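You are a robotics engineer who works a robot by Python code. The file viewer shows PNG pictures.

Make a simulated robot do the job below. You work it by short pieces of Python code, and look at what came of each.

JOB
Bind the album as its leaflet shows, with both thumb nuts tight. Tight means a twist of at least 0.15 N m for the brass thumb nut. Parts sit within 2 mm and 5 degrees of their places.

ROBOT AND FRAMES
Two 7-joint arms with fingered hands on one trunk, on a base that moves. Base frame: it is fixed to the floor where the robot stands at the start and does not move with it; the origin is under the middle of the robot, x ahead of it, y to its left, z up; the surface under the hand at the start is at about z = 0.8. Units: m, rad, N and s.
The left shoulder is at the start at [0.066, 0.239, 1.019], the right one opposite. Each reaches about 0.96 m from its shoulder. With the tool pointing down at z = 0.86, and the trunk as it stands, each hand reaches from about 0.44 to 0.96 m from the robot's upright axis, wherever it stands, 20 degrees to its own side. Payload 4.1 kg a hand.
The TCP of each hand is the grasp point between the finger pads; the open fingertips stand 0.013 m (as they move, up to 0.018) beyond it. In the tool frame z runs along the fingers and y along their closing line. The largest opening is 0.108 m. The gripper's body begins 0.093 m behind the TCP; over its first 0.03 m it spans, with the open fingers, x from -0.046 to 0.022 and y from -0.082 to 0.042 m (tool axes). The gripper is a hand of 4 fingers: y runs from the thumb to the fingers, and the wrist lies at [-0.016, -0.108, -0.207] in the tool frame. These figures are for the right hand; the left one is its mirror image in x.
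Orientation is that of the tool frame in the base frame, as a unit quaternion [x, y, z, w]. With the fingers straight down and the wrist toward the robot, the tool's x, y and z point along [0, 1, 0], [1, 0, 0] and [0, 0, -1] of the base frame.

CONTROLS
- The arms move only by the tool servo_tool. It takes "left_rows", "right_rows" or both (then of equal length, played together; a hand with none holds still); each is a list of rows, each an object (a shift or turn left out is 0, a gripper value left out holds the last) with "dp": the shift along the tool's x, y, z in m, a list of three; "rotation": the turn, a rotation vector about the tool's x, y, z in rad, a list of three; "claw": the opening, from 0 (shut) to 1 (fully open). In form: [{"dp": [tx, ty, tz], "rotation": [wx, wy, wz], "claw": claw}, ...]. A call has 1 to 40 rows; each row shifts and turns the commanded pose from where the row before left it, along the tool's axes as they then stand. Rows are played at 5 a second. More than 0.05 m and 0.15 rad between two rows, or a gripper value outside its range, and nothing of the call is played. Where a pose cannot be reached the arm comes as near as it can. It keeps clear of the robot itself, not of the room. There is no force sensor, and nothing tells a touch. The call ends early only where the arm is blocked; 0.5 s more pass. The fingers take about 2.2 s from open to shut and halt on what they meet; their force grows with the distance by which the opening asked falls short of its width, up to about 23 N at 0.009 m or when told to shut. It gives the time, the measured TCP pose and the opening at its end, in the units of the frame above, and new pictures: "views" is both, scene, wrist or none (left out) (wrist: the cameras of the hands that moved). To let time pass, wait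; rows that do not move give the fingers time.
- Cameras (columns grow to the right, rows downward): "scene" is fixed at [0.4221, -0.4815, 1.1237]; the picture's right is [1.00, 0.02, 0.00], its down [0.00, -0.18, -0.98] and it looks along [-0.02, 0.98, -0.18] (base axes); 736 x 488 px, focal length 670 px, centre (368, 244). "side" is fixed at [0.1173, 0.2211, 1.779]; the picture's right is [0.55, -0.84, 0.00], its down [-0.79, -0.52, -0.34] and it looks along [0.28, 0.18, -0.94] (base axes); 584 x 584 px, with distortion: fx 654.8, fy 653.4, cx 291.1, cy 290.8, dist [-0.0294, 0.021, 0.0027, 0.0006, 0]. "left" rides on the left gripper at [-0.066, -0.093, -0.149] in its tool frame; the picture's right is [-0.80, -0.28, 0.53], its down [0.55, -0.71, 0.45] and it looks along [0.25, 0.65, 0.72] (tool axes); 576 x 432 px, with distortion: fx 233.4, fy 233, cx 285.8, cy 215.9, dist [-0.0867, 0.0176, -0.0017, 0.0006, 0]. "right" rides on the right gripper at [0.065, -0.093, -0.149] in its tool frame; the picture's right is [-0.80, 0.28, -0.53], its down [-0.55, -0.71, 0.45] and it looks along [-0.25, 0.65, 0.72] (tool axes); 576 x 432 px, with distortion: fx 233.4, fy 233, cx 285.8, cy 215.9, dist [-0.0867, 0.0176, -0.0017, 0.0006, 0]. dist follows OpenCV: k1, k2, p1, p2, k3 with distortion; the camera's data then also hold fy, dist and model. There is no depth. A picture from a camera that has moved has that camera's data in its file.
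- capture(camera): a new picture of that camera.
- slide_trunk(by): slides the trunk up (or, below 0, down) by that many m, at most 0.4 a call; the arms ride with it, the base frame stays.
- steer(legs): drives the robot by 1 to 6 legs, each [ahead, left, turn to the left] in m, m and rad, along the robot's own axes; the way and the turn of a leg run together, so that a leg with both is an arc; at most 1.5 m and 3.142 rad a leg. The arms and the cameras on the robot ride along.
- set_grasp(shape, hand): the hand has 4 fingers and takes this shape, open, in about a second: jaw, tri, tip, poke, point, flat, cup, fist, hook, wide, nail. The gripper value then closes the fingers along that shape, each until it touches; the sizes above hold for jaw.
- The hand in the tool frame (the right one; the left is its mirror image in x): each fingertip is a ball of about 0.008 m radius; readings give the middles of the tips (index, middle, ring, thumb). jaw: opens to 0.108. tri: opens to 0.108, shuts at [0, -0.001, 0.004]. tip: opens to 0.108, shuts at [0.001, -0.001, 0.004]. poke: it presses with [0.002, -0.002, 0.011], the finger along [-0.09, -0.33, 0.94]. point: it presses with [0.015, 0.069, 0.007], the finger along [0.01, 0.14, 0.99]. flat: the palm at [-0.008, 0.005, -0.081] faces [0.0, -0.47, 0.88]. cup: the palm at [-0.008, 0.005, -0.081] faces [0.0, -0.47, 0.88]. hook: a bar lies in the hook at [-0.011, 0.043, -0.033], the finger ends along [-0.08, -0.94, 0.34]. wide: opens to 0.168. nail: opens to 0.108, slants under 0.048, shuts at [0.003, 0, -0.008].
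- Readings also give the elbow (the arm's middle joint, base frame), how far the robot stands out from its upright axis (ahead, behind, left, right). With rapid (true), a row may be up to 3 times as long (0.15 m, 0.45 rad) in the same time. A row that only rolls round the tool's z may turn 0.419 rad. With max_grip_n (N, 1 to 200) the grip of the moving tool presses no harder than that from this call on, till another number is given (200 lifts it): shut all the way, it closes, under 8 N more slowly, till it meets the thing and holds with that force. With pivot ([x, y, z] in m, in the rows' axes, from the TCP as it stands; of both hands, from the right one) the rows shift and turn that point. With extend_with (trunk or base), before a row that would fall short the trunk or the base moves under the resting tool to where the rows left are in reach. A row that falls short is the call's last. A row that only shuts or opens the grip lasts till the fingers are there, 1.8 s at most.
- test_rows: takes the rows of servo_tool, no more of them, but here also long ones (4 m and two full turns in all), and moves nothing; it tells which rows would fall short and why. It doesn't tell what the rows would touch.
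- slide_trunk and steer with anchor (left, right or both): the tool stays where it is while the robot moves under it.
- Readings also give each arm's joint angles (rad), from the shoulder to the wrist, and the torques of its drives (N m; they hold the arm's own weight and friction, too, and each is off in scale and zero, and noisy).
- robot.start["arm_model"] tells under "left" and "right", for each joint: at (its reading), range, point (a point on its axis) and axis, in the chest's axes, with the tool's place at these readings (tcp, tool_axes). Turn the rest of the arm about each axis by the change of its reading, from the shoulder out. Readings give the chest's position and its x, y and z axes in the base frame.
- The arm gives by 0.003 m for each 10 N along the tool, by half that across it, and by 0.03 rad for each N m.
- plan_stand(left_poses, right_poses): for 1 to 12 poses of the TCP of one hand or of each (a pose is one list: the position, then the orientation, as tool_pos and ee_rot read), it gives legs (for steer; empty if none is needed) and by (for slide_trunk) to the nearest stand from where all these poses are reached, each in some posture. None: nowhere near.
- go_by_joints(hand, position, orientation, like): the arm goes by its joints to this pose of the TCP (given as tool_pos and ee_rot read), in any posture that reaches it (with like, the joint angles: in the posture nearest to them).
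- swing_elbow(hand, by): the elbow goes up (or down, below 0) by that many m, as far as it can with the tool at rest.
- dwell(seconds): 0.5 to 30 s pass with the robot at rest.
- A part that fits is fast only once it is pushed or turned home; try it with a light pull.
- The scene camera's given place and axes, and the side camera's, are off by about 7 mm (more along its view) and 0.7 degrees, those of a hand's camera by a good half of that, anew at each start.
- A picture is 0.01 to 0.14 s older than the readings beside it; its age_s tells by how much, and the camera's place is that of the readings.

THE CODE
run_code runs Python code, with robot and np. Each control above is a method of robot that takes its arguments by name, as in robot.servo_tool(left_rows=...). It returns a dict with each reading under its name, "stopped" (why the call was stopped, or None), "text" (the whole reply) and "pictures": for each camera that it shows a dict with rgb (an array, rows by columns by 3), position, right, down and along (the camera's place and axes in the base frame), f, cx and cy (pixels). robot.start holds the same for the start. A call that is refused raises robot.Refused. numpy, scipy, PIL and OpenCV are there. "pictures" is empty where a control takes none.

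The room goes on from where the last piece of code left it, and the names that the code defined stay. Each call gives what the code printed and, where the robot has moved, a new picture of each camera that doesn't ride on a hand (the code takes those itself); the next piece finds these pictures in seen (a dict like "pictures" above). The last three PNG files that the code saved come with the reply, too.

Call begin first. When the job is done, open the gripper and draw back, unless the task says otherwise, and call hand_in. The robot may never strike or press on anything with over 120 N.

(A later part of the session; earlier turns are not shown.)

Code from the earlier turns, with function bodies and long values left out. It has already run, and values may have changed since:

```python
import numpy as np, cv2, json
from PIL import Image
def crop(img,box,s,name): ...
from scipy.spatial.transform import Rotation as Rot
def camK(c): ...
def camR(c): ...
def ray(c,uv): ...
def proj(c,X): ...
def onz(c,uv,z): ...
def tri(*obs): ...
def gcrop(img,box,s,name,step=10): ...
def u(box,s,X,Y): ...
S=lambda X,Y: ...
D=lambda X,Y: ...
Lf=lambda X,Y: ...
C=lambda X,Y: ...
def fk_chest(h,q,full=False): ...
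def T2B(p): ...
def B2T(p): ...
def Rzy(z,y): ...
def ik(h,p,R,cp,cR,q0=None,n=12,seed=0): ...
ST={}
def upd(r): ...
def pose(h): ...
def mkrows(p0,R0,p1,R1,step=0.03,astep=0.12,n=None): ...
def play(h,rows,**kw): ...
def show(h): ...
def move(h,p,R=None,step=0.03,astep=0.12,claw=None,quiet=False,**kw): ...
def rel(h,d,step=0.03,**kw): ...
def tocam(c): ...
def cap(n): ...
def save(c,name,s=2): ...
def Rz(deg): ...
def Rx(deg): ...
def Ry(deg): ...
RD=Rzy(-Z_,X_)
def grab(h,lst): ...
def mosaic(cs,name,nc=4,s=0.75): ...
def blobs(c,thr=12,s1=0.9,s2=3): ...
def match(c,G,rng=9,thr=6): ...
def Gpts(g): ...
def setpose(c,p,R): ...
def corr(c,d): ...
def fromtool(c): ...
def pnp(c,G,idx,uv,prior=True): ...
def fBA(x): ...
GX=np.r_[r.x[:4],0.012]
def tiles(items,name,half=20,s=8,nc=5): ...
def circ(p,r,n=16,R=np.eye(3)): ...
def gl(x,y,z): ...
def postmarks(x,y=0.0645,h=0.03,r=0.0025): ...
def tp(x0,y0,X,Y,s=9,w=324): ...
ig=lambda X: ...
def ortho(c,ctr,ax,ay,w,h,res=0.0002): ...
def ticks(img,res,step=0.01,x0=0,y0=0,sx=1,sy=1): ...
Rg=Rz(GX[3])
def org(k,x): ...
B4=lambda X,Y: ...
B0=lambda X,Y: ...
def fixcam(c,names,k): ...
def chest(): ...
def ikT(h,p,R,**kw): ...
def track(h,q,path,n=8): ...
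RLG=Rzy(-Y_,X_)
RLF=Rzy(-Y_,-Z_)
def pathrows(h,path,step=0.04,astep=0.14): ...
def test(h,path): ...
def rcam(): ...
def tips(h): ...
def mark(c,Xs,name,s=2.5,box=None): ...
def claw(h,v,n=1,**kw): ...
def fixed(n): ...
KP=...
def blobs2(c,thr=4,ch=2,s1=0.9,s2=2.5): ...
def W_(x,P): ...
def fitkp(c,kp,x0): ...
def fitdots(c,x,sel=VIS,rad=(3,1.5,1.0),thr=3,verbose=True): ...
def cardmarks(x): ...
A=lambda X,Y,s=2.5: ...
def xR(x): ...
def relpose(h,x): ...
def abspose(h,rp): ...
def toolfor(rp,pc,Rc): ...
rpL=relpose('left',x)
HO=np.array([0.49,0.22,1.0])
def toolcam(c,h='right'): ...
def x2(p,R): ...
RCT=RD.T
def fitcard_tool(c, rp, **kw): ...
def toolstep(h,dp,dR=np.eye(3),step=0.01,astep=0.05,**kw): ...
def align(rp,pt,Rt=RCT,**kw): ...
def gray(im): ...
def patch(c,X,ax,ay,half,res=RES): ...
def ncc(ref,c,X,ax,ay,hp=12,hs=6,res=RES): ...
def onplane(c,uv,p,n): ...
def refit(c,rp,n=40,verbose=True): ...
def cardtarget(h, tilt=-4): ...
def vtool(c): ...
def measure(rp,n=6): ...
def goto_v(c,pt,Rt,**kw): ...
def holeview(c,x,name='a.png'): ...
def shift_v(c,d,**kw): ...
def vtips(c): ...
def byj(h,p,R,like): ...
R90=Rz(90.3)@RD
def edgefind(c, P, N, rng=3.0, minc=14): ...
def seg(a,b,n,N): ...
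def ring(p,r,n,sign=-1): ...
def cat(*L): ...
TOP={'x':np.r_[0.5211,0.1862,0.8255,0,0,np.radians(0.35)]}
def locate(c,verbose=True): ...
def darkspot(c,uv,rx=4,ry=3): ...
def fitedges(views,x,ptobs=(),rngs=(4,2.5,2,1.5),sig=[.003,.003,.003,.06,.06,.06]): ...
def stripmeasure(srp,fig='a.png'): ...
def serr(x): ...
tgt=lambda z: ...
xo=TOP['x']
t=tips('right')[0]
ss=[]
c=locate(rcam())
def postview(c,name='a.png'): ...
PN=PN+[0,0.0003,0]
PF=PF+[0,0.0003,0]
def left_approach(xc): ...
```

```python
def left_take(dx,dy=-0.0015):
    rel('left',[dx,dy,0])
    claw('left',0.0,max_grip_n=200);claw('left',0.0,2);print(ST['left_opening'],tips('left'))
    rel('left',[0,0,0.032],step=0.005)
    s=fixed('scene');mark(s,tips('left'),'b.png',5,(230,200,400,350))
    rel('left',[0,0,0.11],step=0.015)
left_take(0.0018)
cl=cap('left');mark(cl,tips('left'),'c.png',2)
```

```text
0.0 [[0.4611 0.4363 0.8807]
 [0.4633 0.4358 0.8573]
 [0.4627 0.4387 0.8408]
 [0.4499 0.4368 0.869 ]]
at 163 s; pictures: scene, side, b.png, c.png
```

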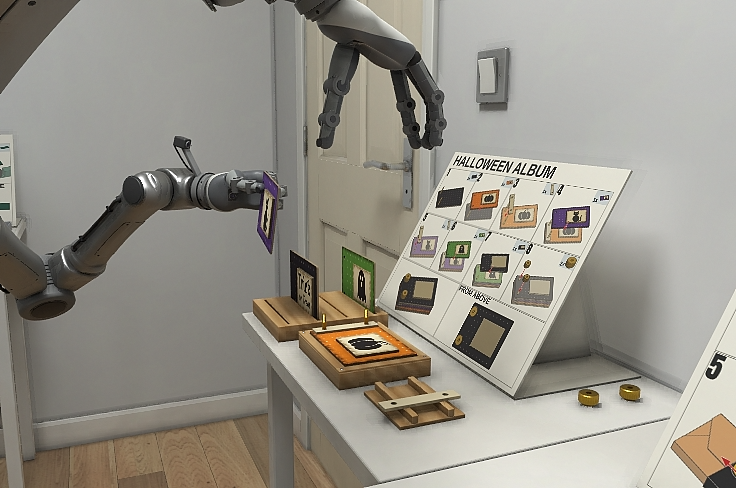

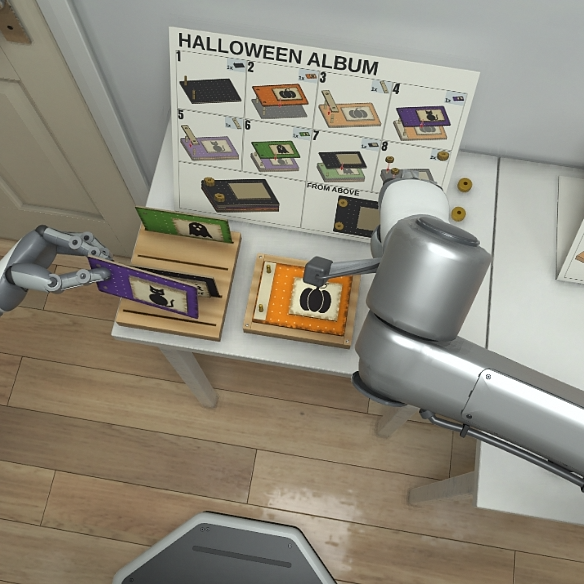

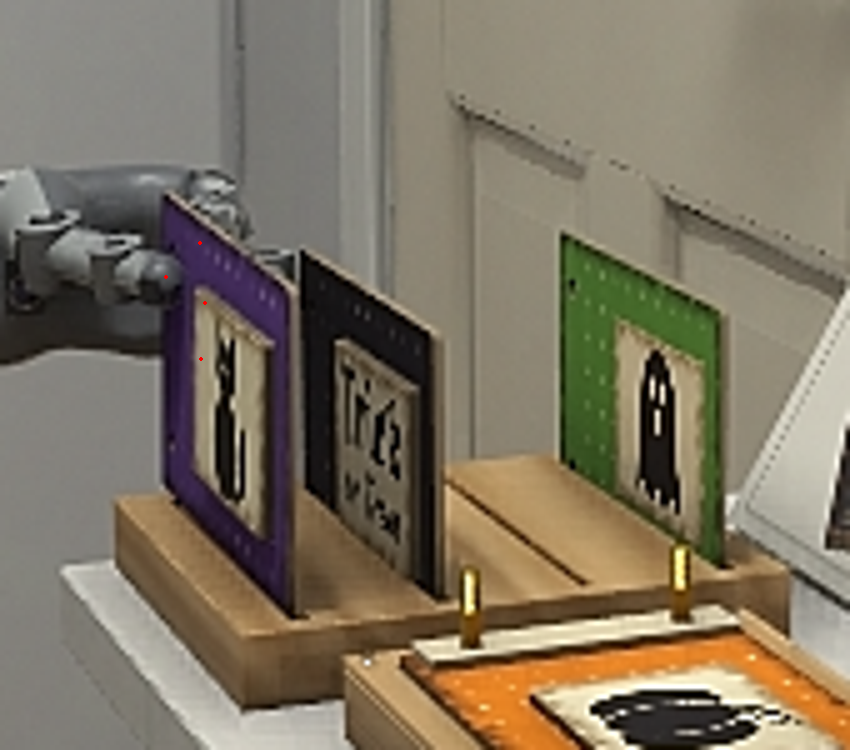

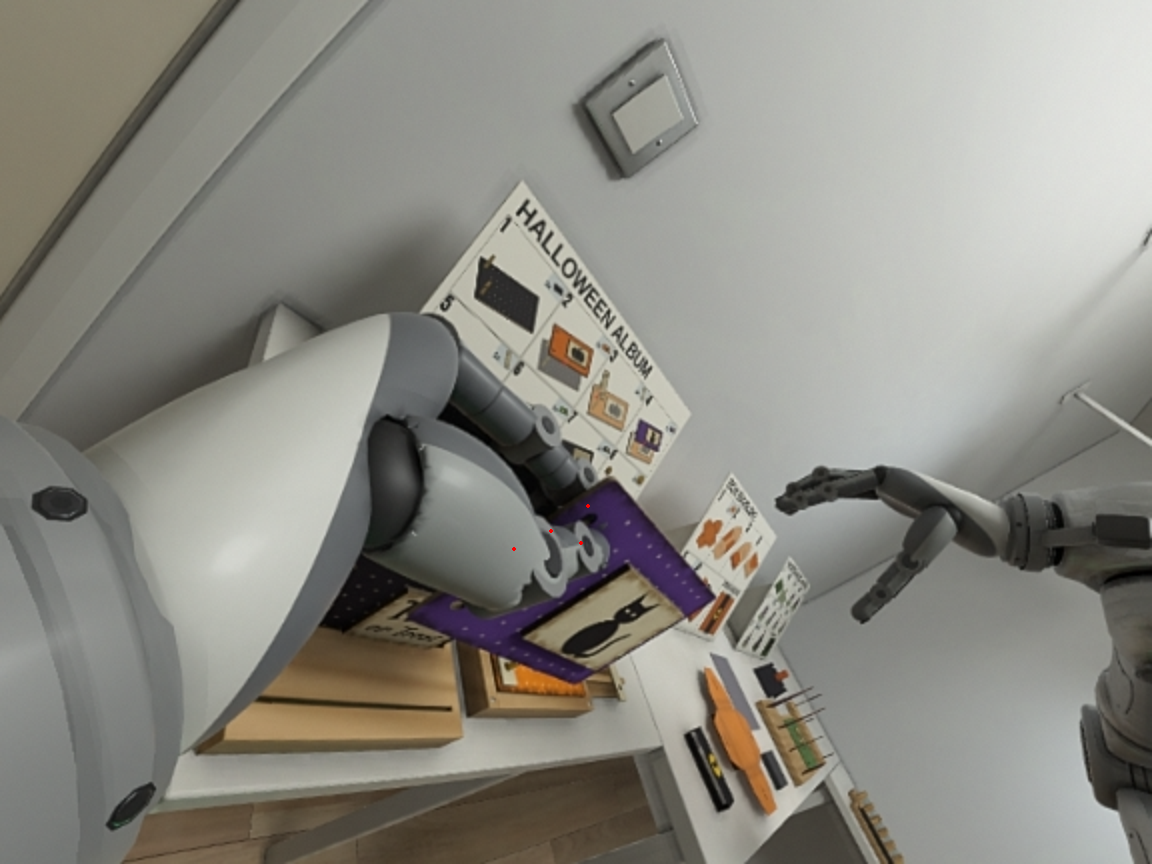

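```python
def left_present():
    move('left',[0.50,0.40,1.02],RLF@Rz(8),astep=0.08)
    move('left',[0.505,0.28,1.0],RLF@Rz(8),step=0.02);show('left')
    move('right',[0.485,0.19,1.07],RD)
    c=rcam();mark(c,tips('left'),'a.png',4,(60,140,340,400));return c
print(RLF@Rz(8),pose('left')[1])
c=left_present()
```

```text
[[-0.9903  0.1392  0.    ]
 [ 0.      0.     -1.    ]
 [-0.1392 -0.9903  0.    ]] [[ 0.0007  1.      0.0002]
 [-0.0063  0.0002 -1.    ]
 [-1.      0.0007  0.0063]]
left at [0.5012 0.3989 1.0204] err mm [ 1.2 -1.1  0.4] deg [0.45 0.03 0.16]
left at [0.5025 0.2799 1.    ] err mm [-2.5 -0.1  0. ] deg [-0.14 -0.17 -0.37]
left p [0.5025 0.2799 1.    ] y [ 0.142 -0.003 -0.99 ] z [-0.006 -1.     0.002] open 0.0 q [0.976, 0.899, -0.461, 2.124, 1.747, -1.222, 2.787]
right at [0.4864 0.1915 1.0688] err mm [ 1.4  1.5 -1.2] deg [ 0.1   0.06 -0.17]
at 170 s; pictures: scene, side, a.png
```

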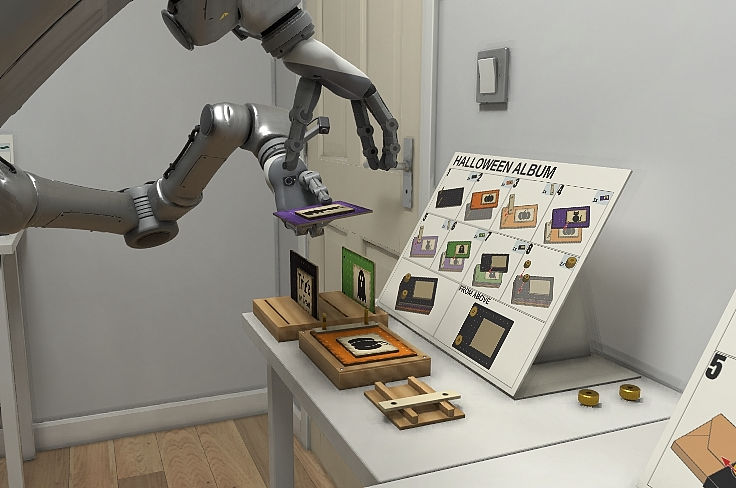

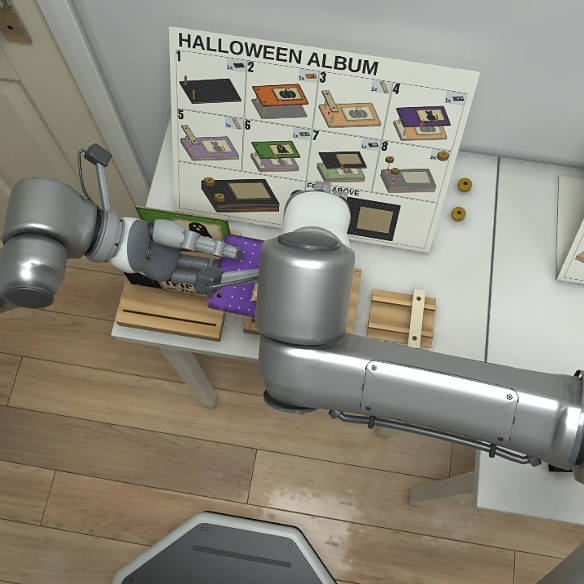

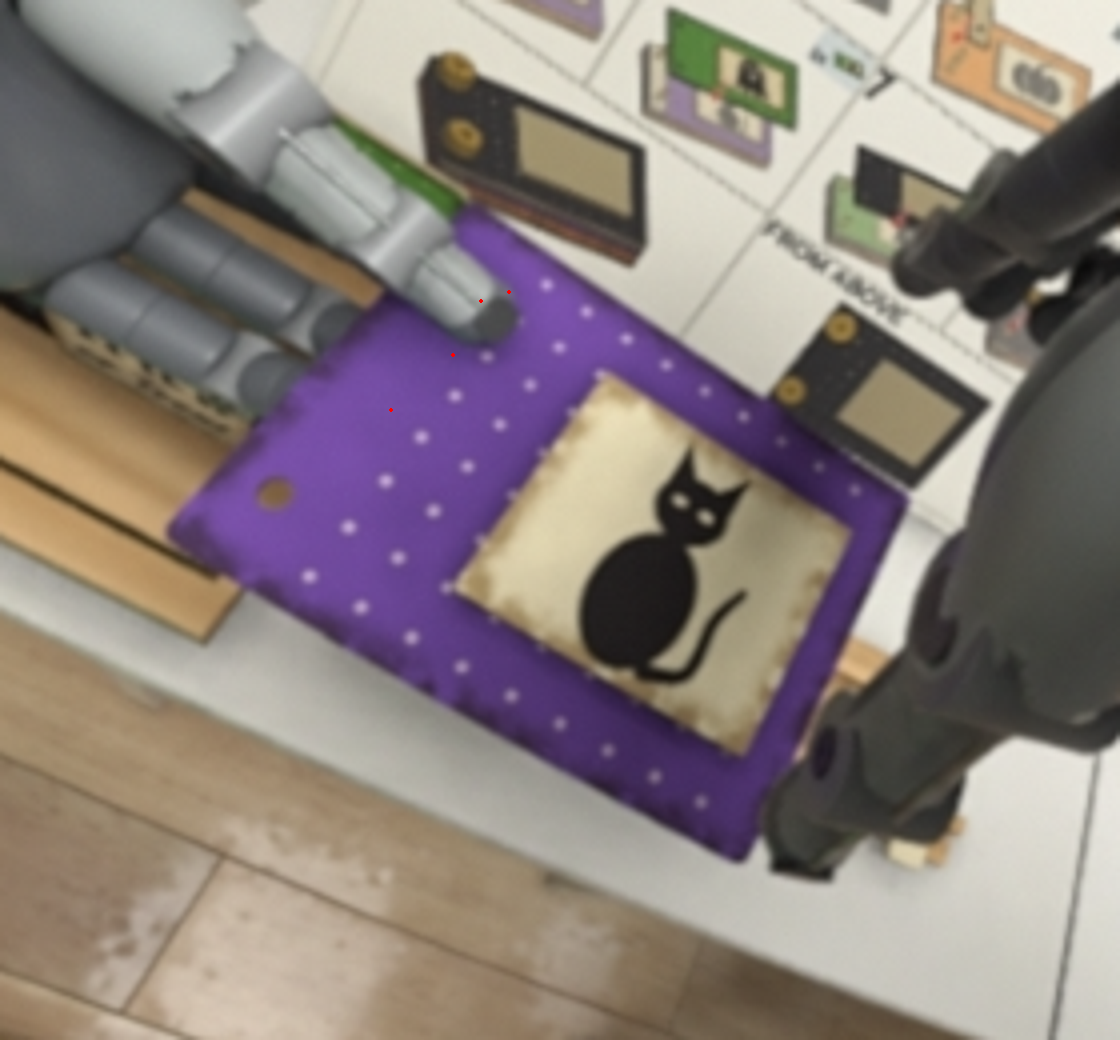

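```python
KP.update({'dNL':[-0.042,0.048,0],'dFL':[0.042,0.048,0],'dNR':[-0.042,-0.048,0],'dFR':[0.042,-0.048,0]})
Q=lambda X,Y:u((60,140),4,X,Y)
def handover_pre(c,kp,ox=-0.008):
    global rpL
    x=fitkp(c,kp,np.r_[0.49,0.22,1.0,0,0,0]);x=fitdots(c,x)
    rpL=relpose('left',x)
    move('left',*toolfor(rpL,HO,np.eye(3)),astep=0.05)
    move('right',HO+[0,-ox,0.035],RD,step=0.015)
    c=rcam();rp,ca,xa=refit(c,relpose('right',abspose('left',rpL)),10)
    rp=align(rp,[ox,0.001,0.018])
    c=rcam();rp,ca,xa=refit(c,rp,4)
    rp=align(rp,[ox,0.001,-0.0025],step=0.007)
    c=rcam();rp,ca,xa=refit(c,rp,4);print(rp[0])
    mark(ca,cardmarks(xa),'b.png',3.5,(40,120,340,400))
    mark(fixed('scene'),np.vstack([tips('right')]),'c.png',6,(260,130,420,250))
    return rp
rp=handover_pre(c,{'hN':Q(276,493),'dNL':Q(309,576),'dFL':Q(547,285),'dNR':Q(701,801),'dFR':Q(855,490)})
```

```text
dots 29 rms 0.06 p [0.4747 0.2239 0.9983] deg [-1.98 -6.33 -3.39]
left at [0.5155 0.2786 1.0025] err mm [1.  0.1 1.1] deg [ 0.12 -0.11  0.1 ]
right at [0.4899 0.2281 1.0351] err mm [-0.1  0.1  0.1] deg [-0.13 -0.22  0.08]
dots 24 rms 0.07 p [ 0.005  -0.0095 -0.0321] deg [ 0.1  -0.43  2.41]
dots 23 rms 0.07 p [ 0.0004 -0.0068 -0.0184] deg [ 0.91  0.69 -0.46]
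dots 23 rms 0.06 p [-0.0005 -0.008   0.0044] deg [-0.61  4.53 -1.21]
[-0.008  -0.0005 -0.0044]
at 175 s; pictures: scene, side, b.png, c.png
```

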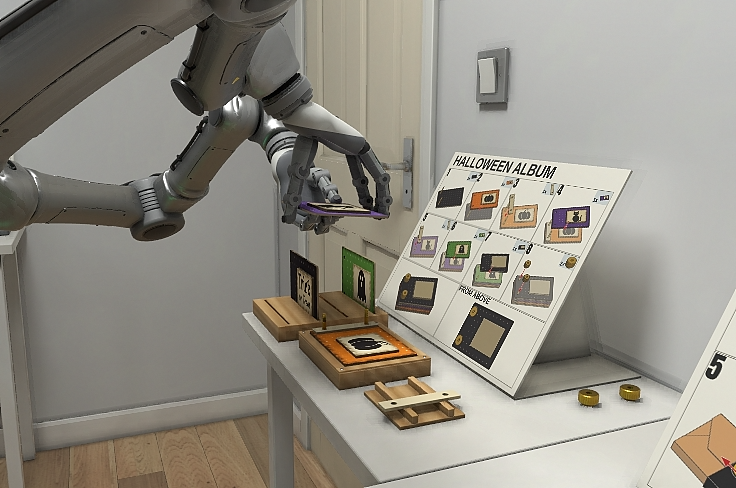

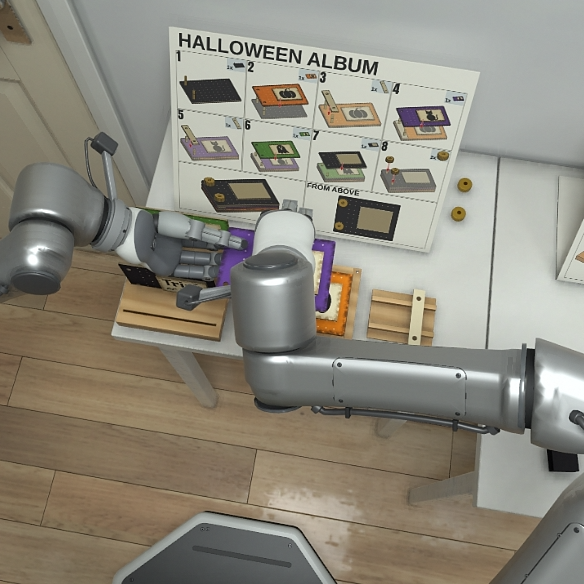

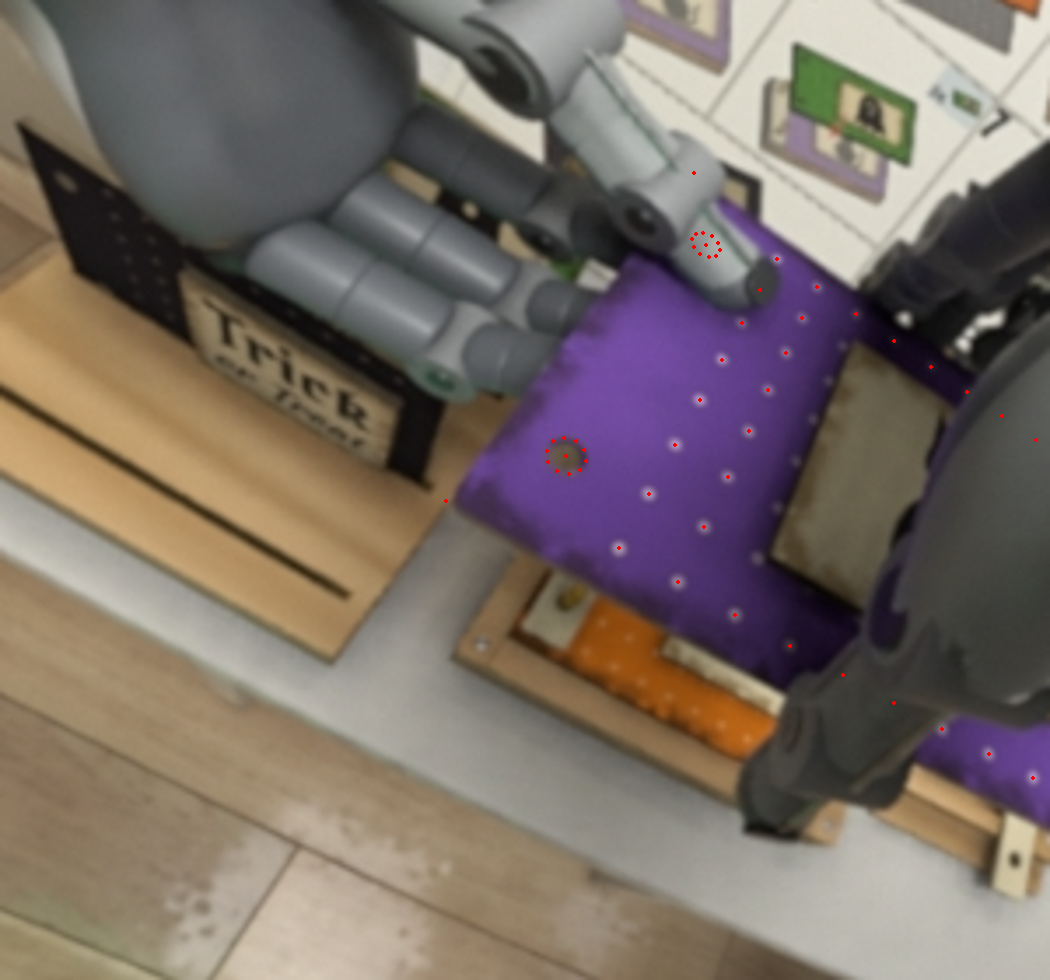

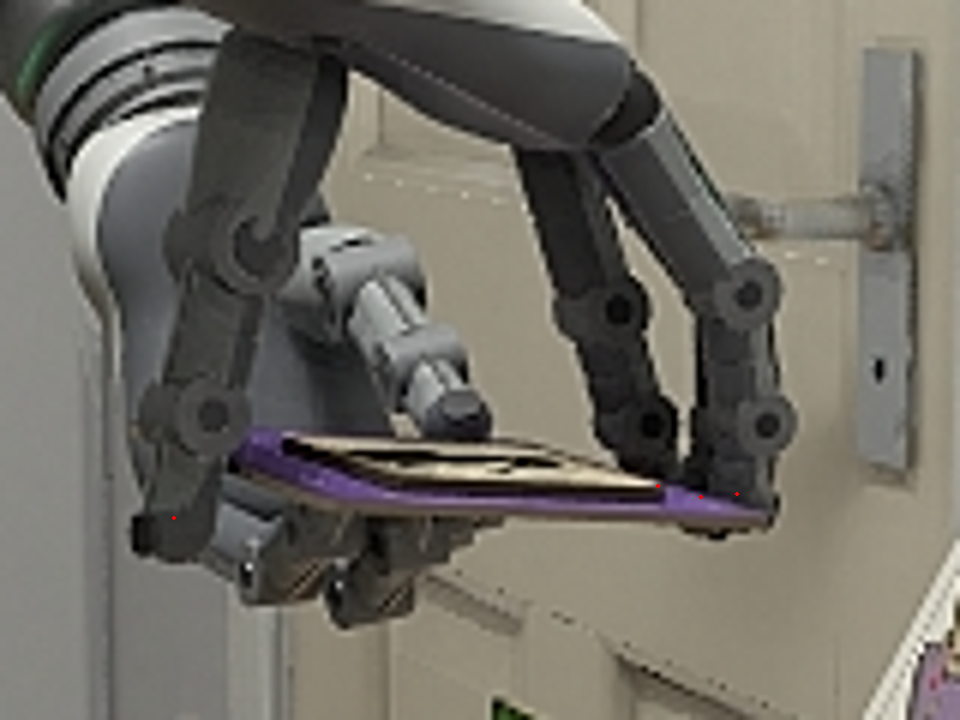

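```python
def ang(rp): return np.degrees(Rot.from_matrix(rp[1]@RCT.T).magnitude())
for i in range(3):
    rp=align(rp,[-0.008,0.001,-0.0025])
    c=rcam();rp,ca,xa=refit(c,rp,6)
    if ang(rp)<1.8 and abs(rp[0][2]+0.0025)<0.0015:break
print(ang(rp),rp[0],ST['left_fingertips'])
if ang(rp)<1.8:
    claw('right',0.0,max_grip_n=8);claw('right',0.0,2)
    print(ST['right_opening'],ST['right_fingertips'])
    c=rcam();rp,ca,xa=refit(c,rp,6)
mark(fixed('scene'),np.vstack([tips('right')]),'c.png',6,(260,130,420,250))
```

```text
dots 23 rms 0.08 p [ 0.0021 -0.0083 -0.0001] deg [ 2.02 -4.55  1.58]
dots 22 rms 0.05 p [ 0.0025 -0.0081  0.0015] deg [-0.26 -2.47  0.6 ]
dots 22 rms 0.06 p [-0.0016 -0.0078  0.0044] deg [-0.99  5.23 -1.91]
5.657667357280787 [-0.0078 -0.0016 -0.0044] [[-0.0084, 0.0048, 0.0044], [0.0095, 0.0047, 0.0031], [0.027, 0.0035, 0.0], [-0.0013, -0.0086, 0.0026]]
at 178 s; pictures: scene, side, c.png
```

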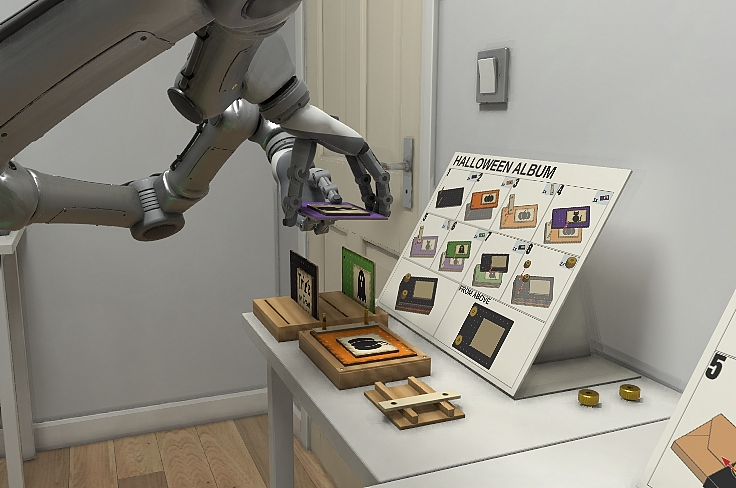

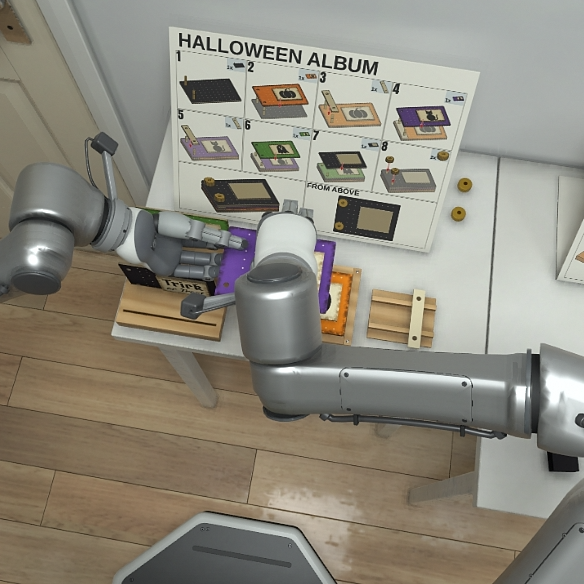

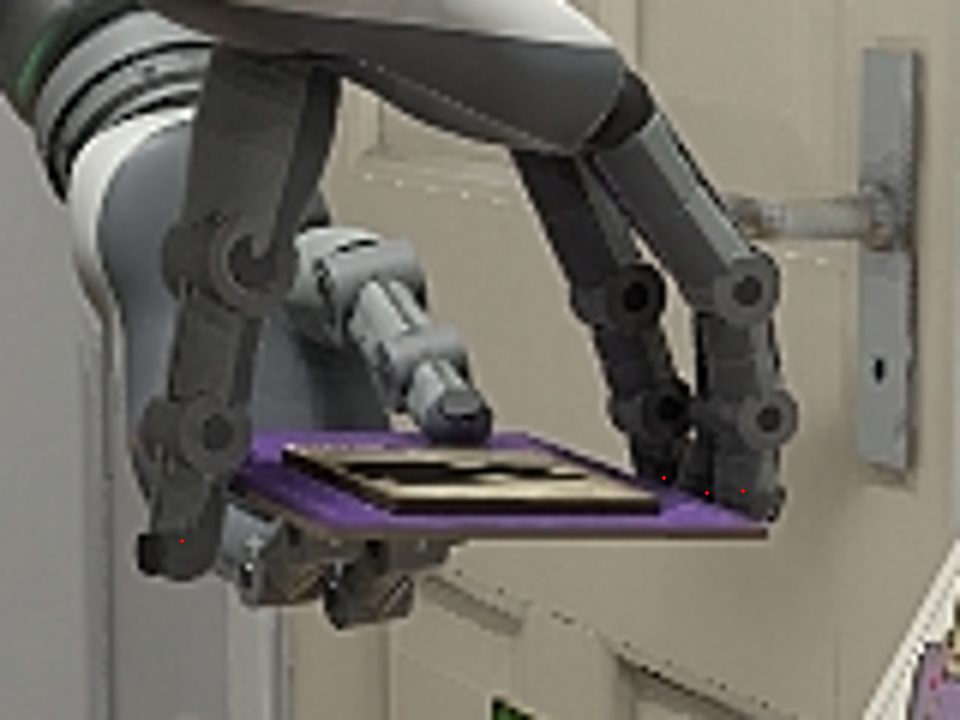

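```python
seq=[]
for i in range(10):
    upd(robot.dwell(seconds=0.5));seq.append((ST['time'],rcam(),np.array(ST['left_fingertips'])))
for t,c,ft in seq:
    rp,ca,xa=refit(c,rp,6,verbose=False);print(t,(xa[:3]*1e3).round(1),np.degrees(xa[3:]).round(1),(ft[:,1]*1e3).round(1),(ft[:,0]*1e3).round(1))
```

```text
178.0 [-1.3 -8.   3.6] [-0.5  4.4 -1.5] [ 4.8  4.2  4.3 -7.8] [-8.4  9.4 26.9 -0.6]
178.5 [-1.2 -8.3  1.7] [ 0.8  1.6 -1.1] [ 5.   4.2  4.3 -7.8] [-9.9  9.4 26.9 -0.6]
179.0 [-1.9 -8.   4.3] [-1.1  5.2 -1.9] [ 5.6  4.2  3.8 -7.8] [-7.8  9.4 27.4 -0.6]
179.6 [-1.9 -7.9  4.7] [-1.2  4.9 -1.6] [ 5.4  4.2  3.8 -7.2] [-7.2  9.4 27.4 -0.9]
180.1 [-1.7 -7.9  4.6] [-1.2  4.8 -1.7] [ 5.4  4.2  3.8 -7.2] [-7.2  9.4 27.4 -0.9]
180.6 [-1.8 -7.9  4.6] [-1.2  4.8 -1.7] [ 5.4  4.2  3.8 -7.2] [-7.2  9.4 27.4 -0.9]
181.1 [-1.7 -7.9  4.6] [-1.2  4.8 -1.7] [ 5.4  4.2  3.8 -7.2] [-7.2  9.4 27.4 -0.9]
181.6 [-1.7 -7.9  4.7] [-1.4  4.5 -1.7] [ 5.4  4.2  4.1 -8.4] [-7.2  9.4 26.2 -0.8]
182.1 [-1.7 -7.9  4.7] [-1.5  4.5 -1.7] [ 5.4  4.2  4.1 -8.4] [-7.2  9.4 26.2 -0.8]
182.6 [-1.8 -7.9  4.8] [-1.4  4.6 -1.7] [ 5.4  4.2  4.1 -8.4] [-7.2  9.4 26.2 -0.8]
at 183 s; pictures: scene, side
```

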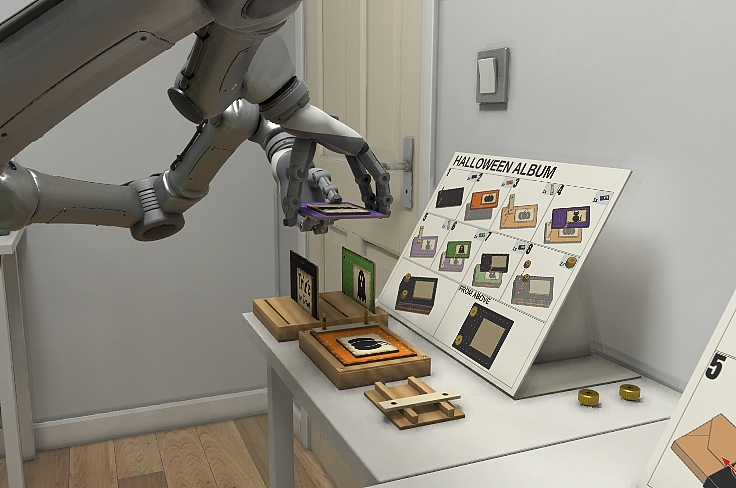

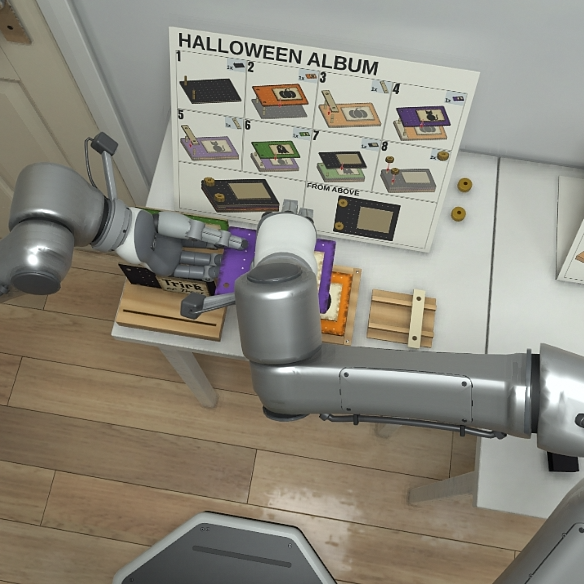

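```python
def try_close(rp,ox=-0.008,n=3):
    for i in range(n):
        rp=align(rp,[ox,0.001,-0.0028])
        c=rcam();rp,ca,xa=refit(c,rp,6)
        if ang(rp)<2.5 and abs(rp[0][2]+0.0028)<0.0015:
            claw('right',0.0,max_grip_n=8);claw('right',0.0,2)
            print(ST['right_opening'],ST['right_fingertips'])
            c=rcam();rp,ca,xa=refit(c,rp,6);break
    mark(fixed('scene'),np.vstack([tips('right')]),'c.png',6,(260,130,420,250))
    return rp
rp=try_close(rp)
```

```text
dots 22 rms 0.06 p [-0.0002 -0.0081  0.0054] deg [-1.46  1.96 -1.25]
dots 24 rms 0.06 p [ 0.0029 -0.0074  0.0012] deg [ 0.59 -2.91  1.33]
dots 22 rms 0.05 p [ 0.0009 -0.0083  0.0033] deg [-0.77  1.04 -0.93]
0.0954 [[0.0087, 0.0593, 0.004], [-0.0101, 0.0561, 0.0044], [-0.0272, 0.0587, -0.0003], [-0.0058, -0.0536, 0.0025]]
dots 22 rms 0.05 p [ 0.0019 -0.0085  0.0004] deg [ 0.61 -2.63 -0.05]
at 187 s; pictures: scene, side, c.png
```

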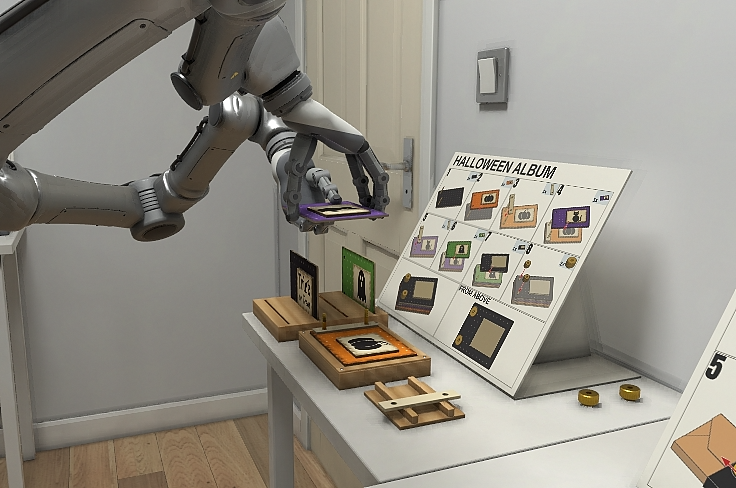

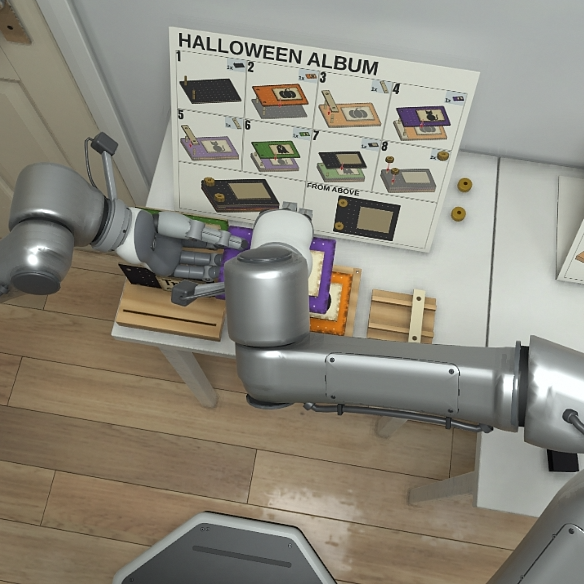

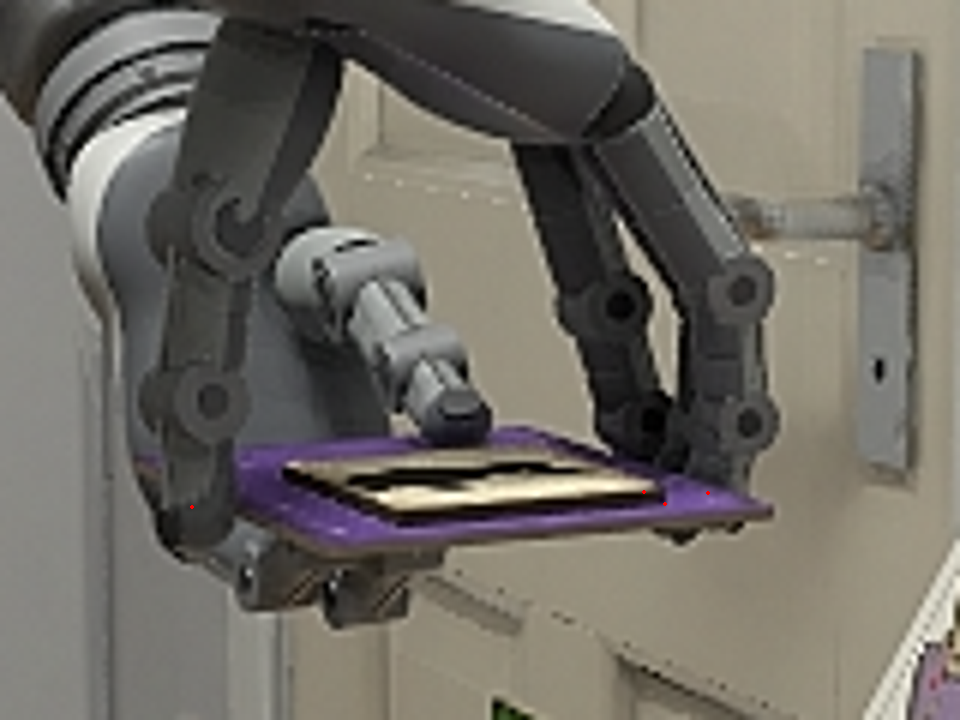

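```python
claw('right',1.0);toolstep('right',np.array([0,0.0005,0.003]))
claw('right',0.0,max_grip_n=8);claw('right',0.0,2)
print(ST['right_opening'],ST['right_fingertips'])
c=rcam();rp,ca,xa=refit(c,(rp[0]+[0,0,-0.003],rp[1]),10)
def edges_z(rp): return [(rp[0]+rp[1]@np.array([s*0.05,0,0]))[2].round(4) for s in(-1,1)]
print(edges_z(rp))
mark(fixed('scene'),np.vstack([tips('right')]),'c.png',6,(260,130,420,250))
```

```text
0.0974 [[0.0087, 0.0593, 0.0032], [-0.0099, 0.051, 0.0043], [-0.0279, 0.0552, 0.0006], [-0.0072, -0.0565, 0.0015]]
dots 22 rms 0.06 p [-0.0012 -0.0081  0.0009] deg [ 3.31 -2.54 -1.45]
[np.float64(0.0012), np.float64(-0.0031)]
at 191 s; pictures: scene, side, c.png
```

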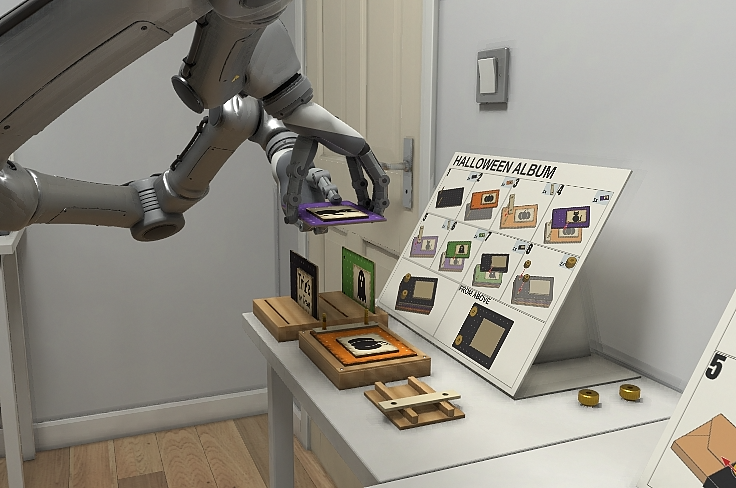

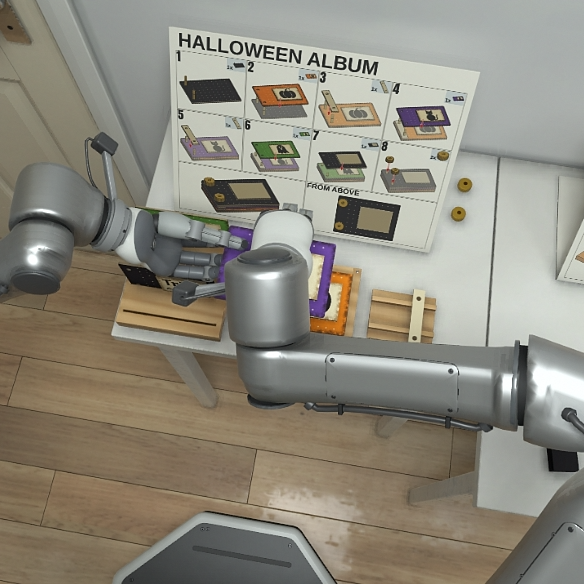

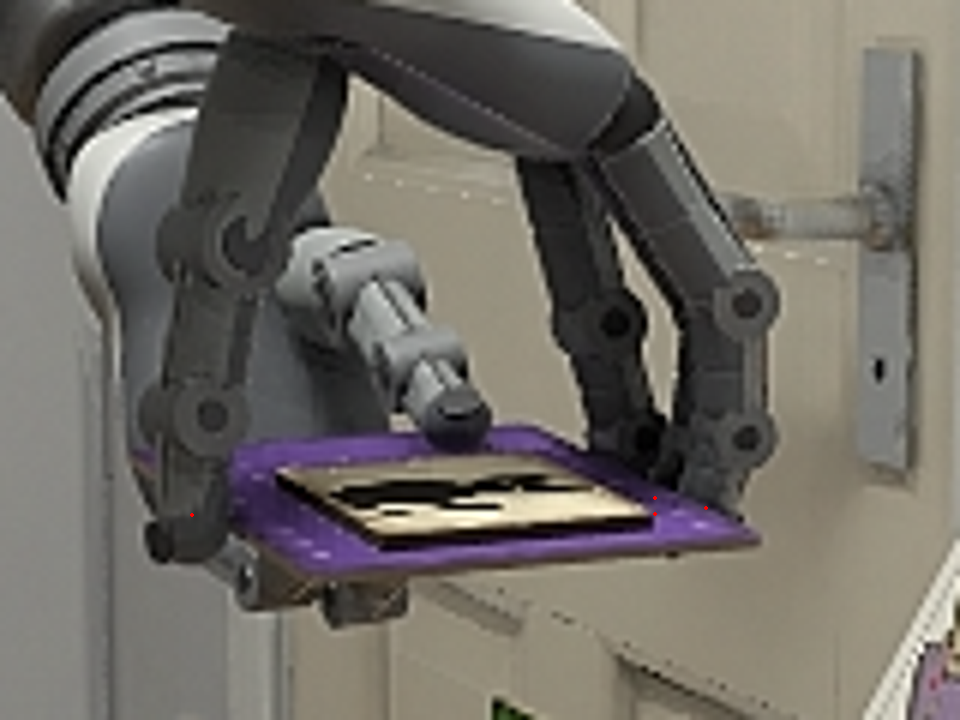

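```python
claw('right',1.0);claw('right',1.0,5);print(ST['right_opening'],ST['right_fingertips'])
c=rcam();rp,ca,xa=refit(c,rp,10);print(edges_z(rp))
def try_close(rp,ox=-0.008,n=4,zt=-0.004):
    for i in range(n):
        ez=edges_z(rp)
        if ang(rp)<3 and max(ez)<-0.0022 and min(ez)>-0.007 and abs(rp[0][1]-0.001)<0.0018:
            claw('right',0.0,max_grip_n=8);claw('right',0.0,2)
            print(ST['right_opening'],ST['right_fingertips'])
            c=rcam();rp,ca,xa=refit(c,rp,6);print('closed',edges_z(rp));break
        rp=align(rp,[ox,0.001,zt])
        c=rcam();rp,ca,xa=refit(c,rp,6);print(edges_z(rp))
    mark(fixed('scene'),np.vstack([tips('right')]),'c.png',6,(260,130,420,250))
    return rp
rp=try_close(rp)
```

```text
0.1043 [[0.0084, 0.0611, 0.0036], [-0.0105, 0.061, 0.0036], [-0.0281, 0.062, -0.0001], [-0.008, -0.0615, 0.0018]]
dots 22 rms 0.06 p [-0.0002 -0.0078 -0.0005] deg [ 5.24 -4.93 -1.47]
[np.float64(0.0048), np.float64(-0.0037)]
dots 22 rms 0.05 p [ 0.0007 -0.0076  0.0043] deg [-0.47 -0.43 -0.35]
[np.float64(-0.0039), np.float64(-0.0047)]
0.0951 [[0.0095, 0.0611, 0.0033], [-0.0097, 0.055, 0.0046], [-0.028, 0.0576, 0.0006], [-0.0061, -0.052, 0.0034]]
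dots 20 rms 0.07 p [ 0.0024 -0.0072  0.0089] deg [-3.81  6.16  0.06]
closed [np.float64(-0.0142), np.float64(-0.0035)]
at 199 s; pictures: scene, side, c.png
```

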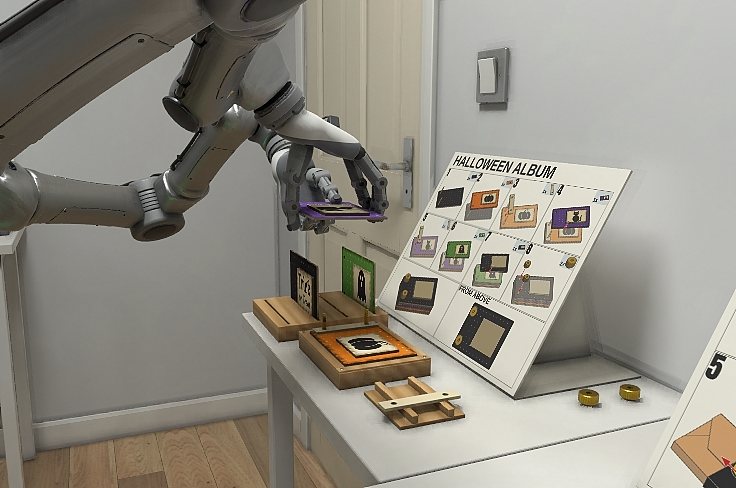

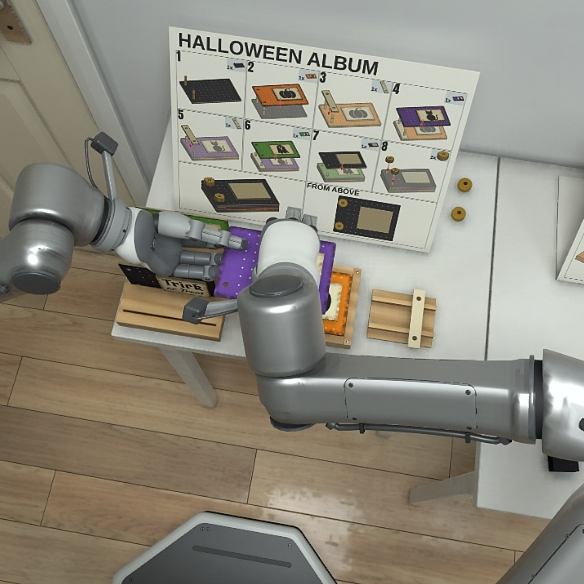

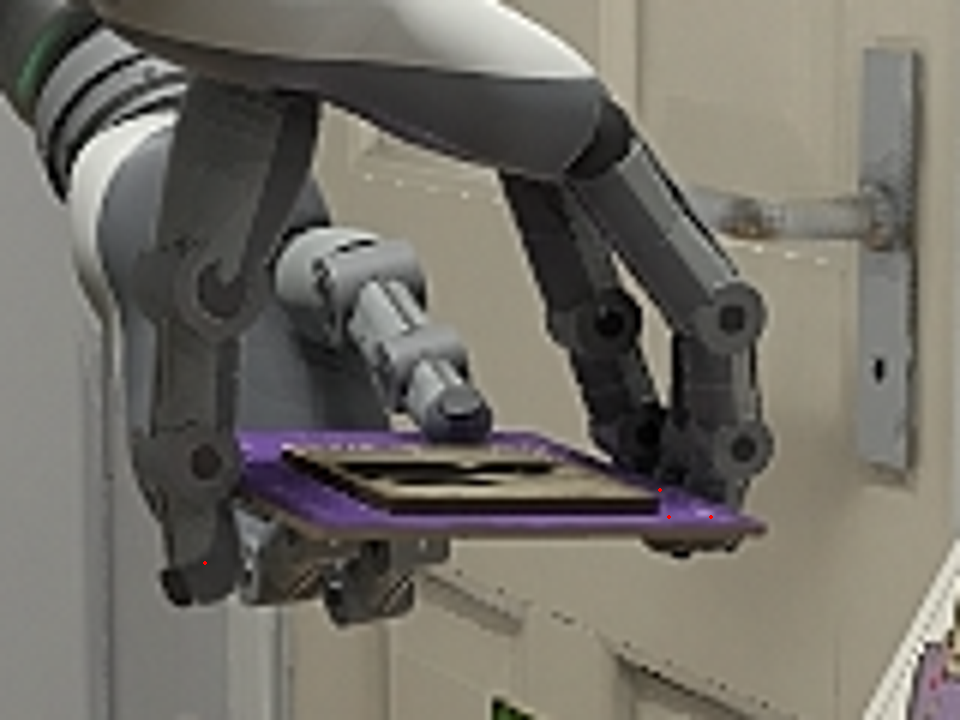

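```python
def good(rp):
    ez=edges_z(rp);return max(ez)<-0.0008 and min(ez)>-0.0085 and ang(rp)<5
def regrip(rp):
    claw('right',1.0);claw('right',1.0,3)
    c=rcam();rp,ca,xa=refit(c,rp,12);print('open',edges_z(rp))
    return try_close(rp)
claw('left',0.0,max_grip_n=14)
for k in range(3):
    rp=regrip(rp)
    if good(rp) and ST['right_opening']<0.1:break
print(good(rp),ST['right_opening'],ST['left_fingertips'])
```

```text
dots 22 rms 0.1 p [ 0.0022 -0.0079  0.0075] deg [-2.16  4.07  0.62]
open [np.float64(-0.0111), np.float64(-0.004)]
dots 23 rms 0.07 p [ 0.0009 -0.0081  0.0036] deg [0.35 0.46 0.14]
[np.float64(-0.004), np.float64(-0.0032)]
0.0951 [[0.0077, 0.0549, 0.004], [-0.0101, 0.0524, 0.0041], [-0.0282, 0.0541, 0.0], [-0.0061, -0.057, 0.0026]]
dots 23 rms 0.08 p [-0.0006 -0.0077  0.0049] deg [-0.77 -0.29 -0.4 ]
closed [np.float64(-0.0046), np.float64(-0.0051)]
True 0.0951 [[-0.0096, 0.0037, 0.0043], [0.01, 0.0052, 0.0034], [0.0266, 0.0044, 0.0001], [-0.0007, -0.0087, 0.0029]]
at 206 s; pictures: scene, side, c.png
```

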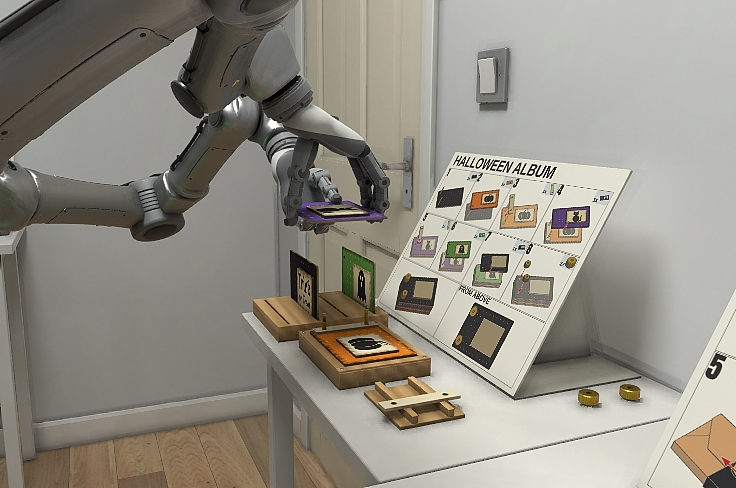

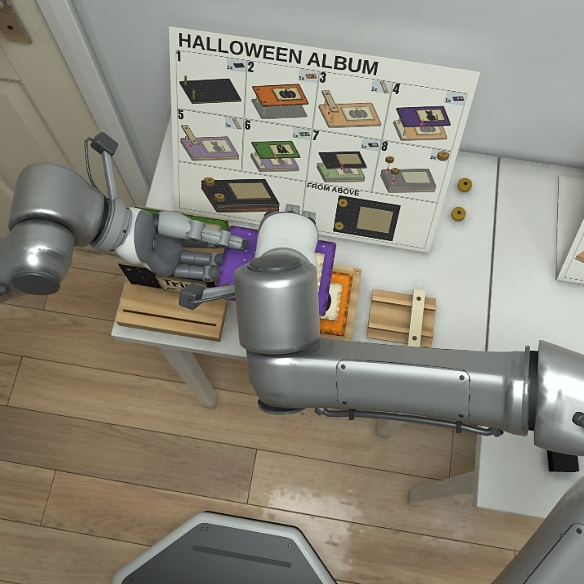

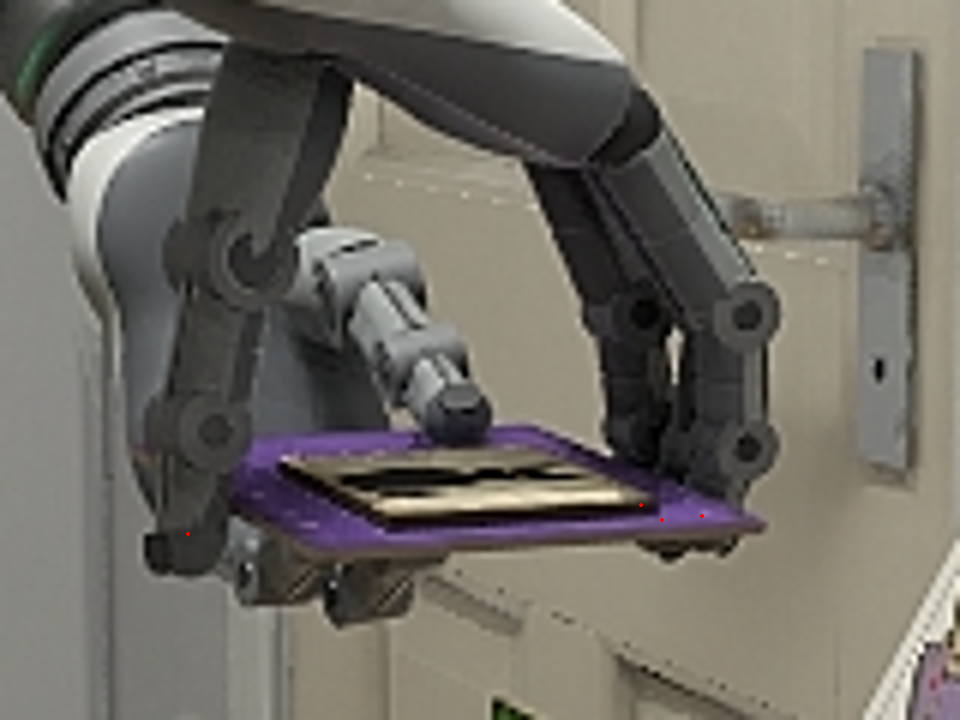

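```python
def left_release(rp):
    claw('left',0.22);claw('left',0.22,2)
    c=rcam();rp,ca,xa=refit(c,rp,8)
    toolstep('left',np.array([0,0,-0.04]),step=0.013)
    c=rcam();rp,ca,xa=refit(c,rp,12)
    rel('left',[0,0.12,0.02],step=0.04)
    c=rcam();rp,ca,xa=refit(c,rp,12);print(edges_z(rp))
    return rp
rp=left_release(rp)
move('right',*toolfor(rp,*cardtarget(0.05)),step=0.015,astep=0.04)
c=rcam();rp,ca,xa=refit(c,rp,12)
move('right',*toolfor(rp,*cardtarget(0.014)),step=0.01)
c,rp,x=measure(rp,10)
holeview(c,x);mark(c,cardmarks(x),'b.png',3,(40,120,340,400))
```

```text
dots 22 rms 0.06 p [-0.0006 -0.0076  0.0051] deg [-2.3  -0.83 -0.13]
dots 24 rms 0.05 p [-0.0009 -0.0074  0.0049] deg [-4.9  -1.07  0.21]
dots 24 rms 0.06 p [-0.0007 -0.0074  0.0051] deg [-5.67 -1.28  0.2 ]
[np.float64(-0.004), np.float64(-0.0062)]
right at [0.5231 0.1948 0.9028] err mm [0.7 0.1 1.2] deg [ 0.1   0.01 -0.01]
dots 24 rms 0.05 p [-0.0008 -0.0074  0.0052] deg [-5.92 -1.35  0.32]
right at [0.5201 0.1947 0.8651] err mm [-2.3 -0.  -0.4] deg [-0.15 -0.07  0.11]
locate n 83 near 0 dots 0 rms 0.04 shift [ 0.2  0.2 -0.1] [-0.08 -0.1   0.06]
dots 24 rms 0.05 p [-0.0008 -0.0074  0.0054] deg [-6.74 -1.42  0.28]
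 hN-PN [-1.21  0.18 12.36] hF-PF [-1.21  0.34 12.47] deg [-4.8 -0.1  0.5]
at 215 s; pictures: scene, side, a.png, b.png
```

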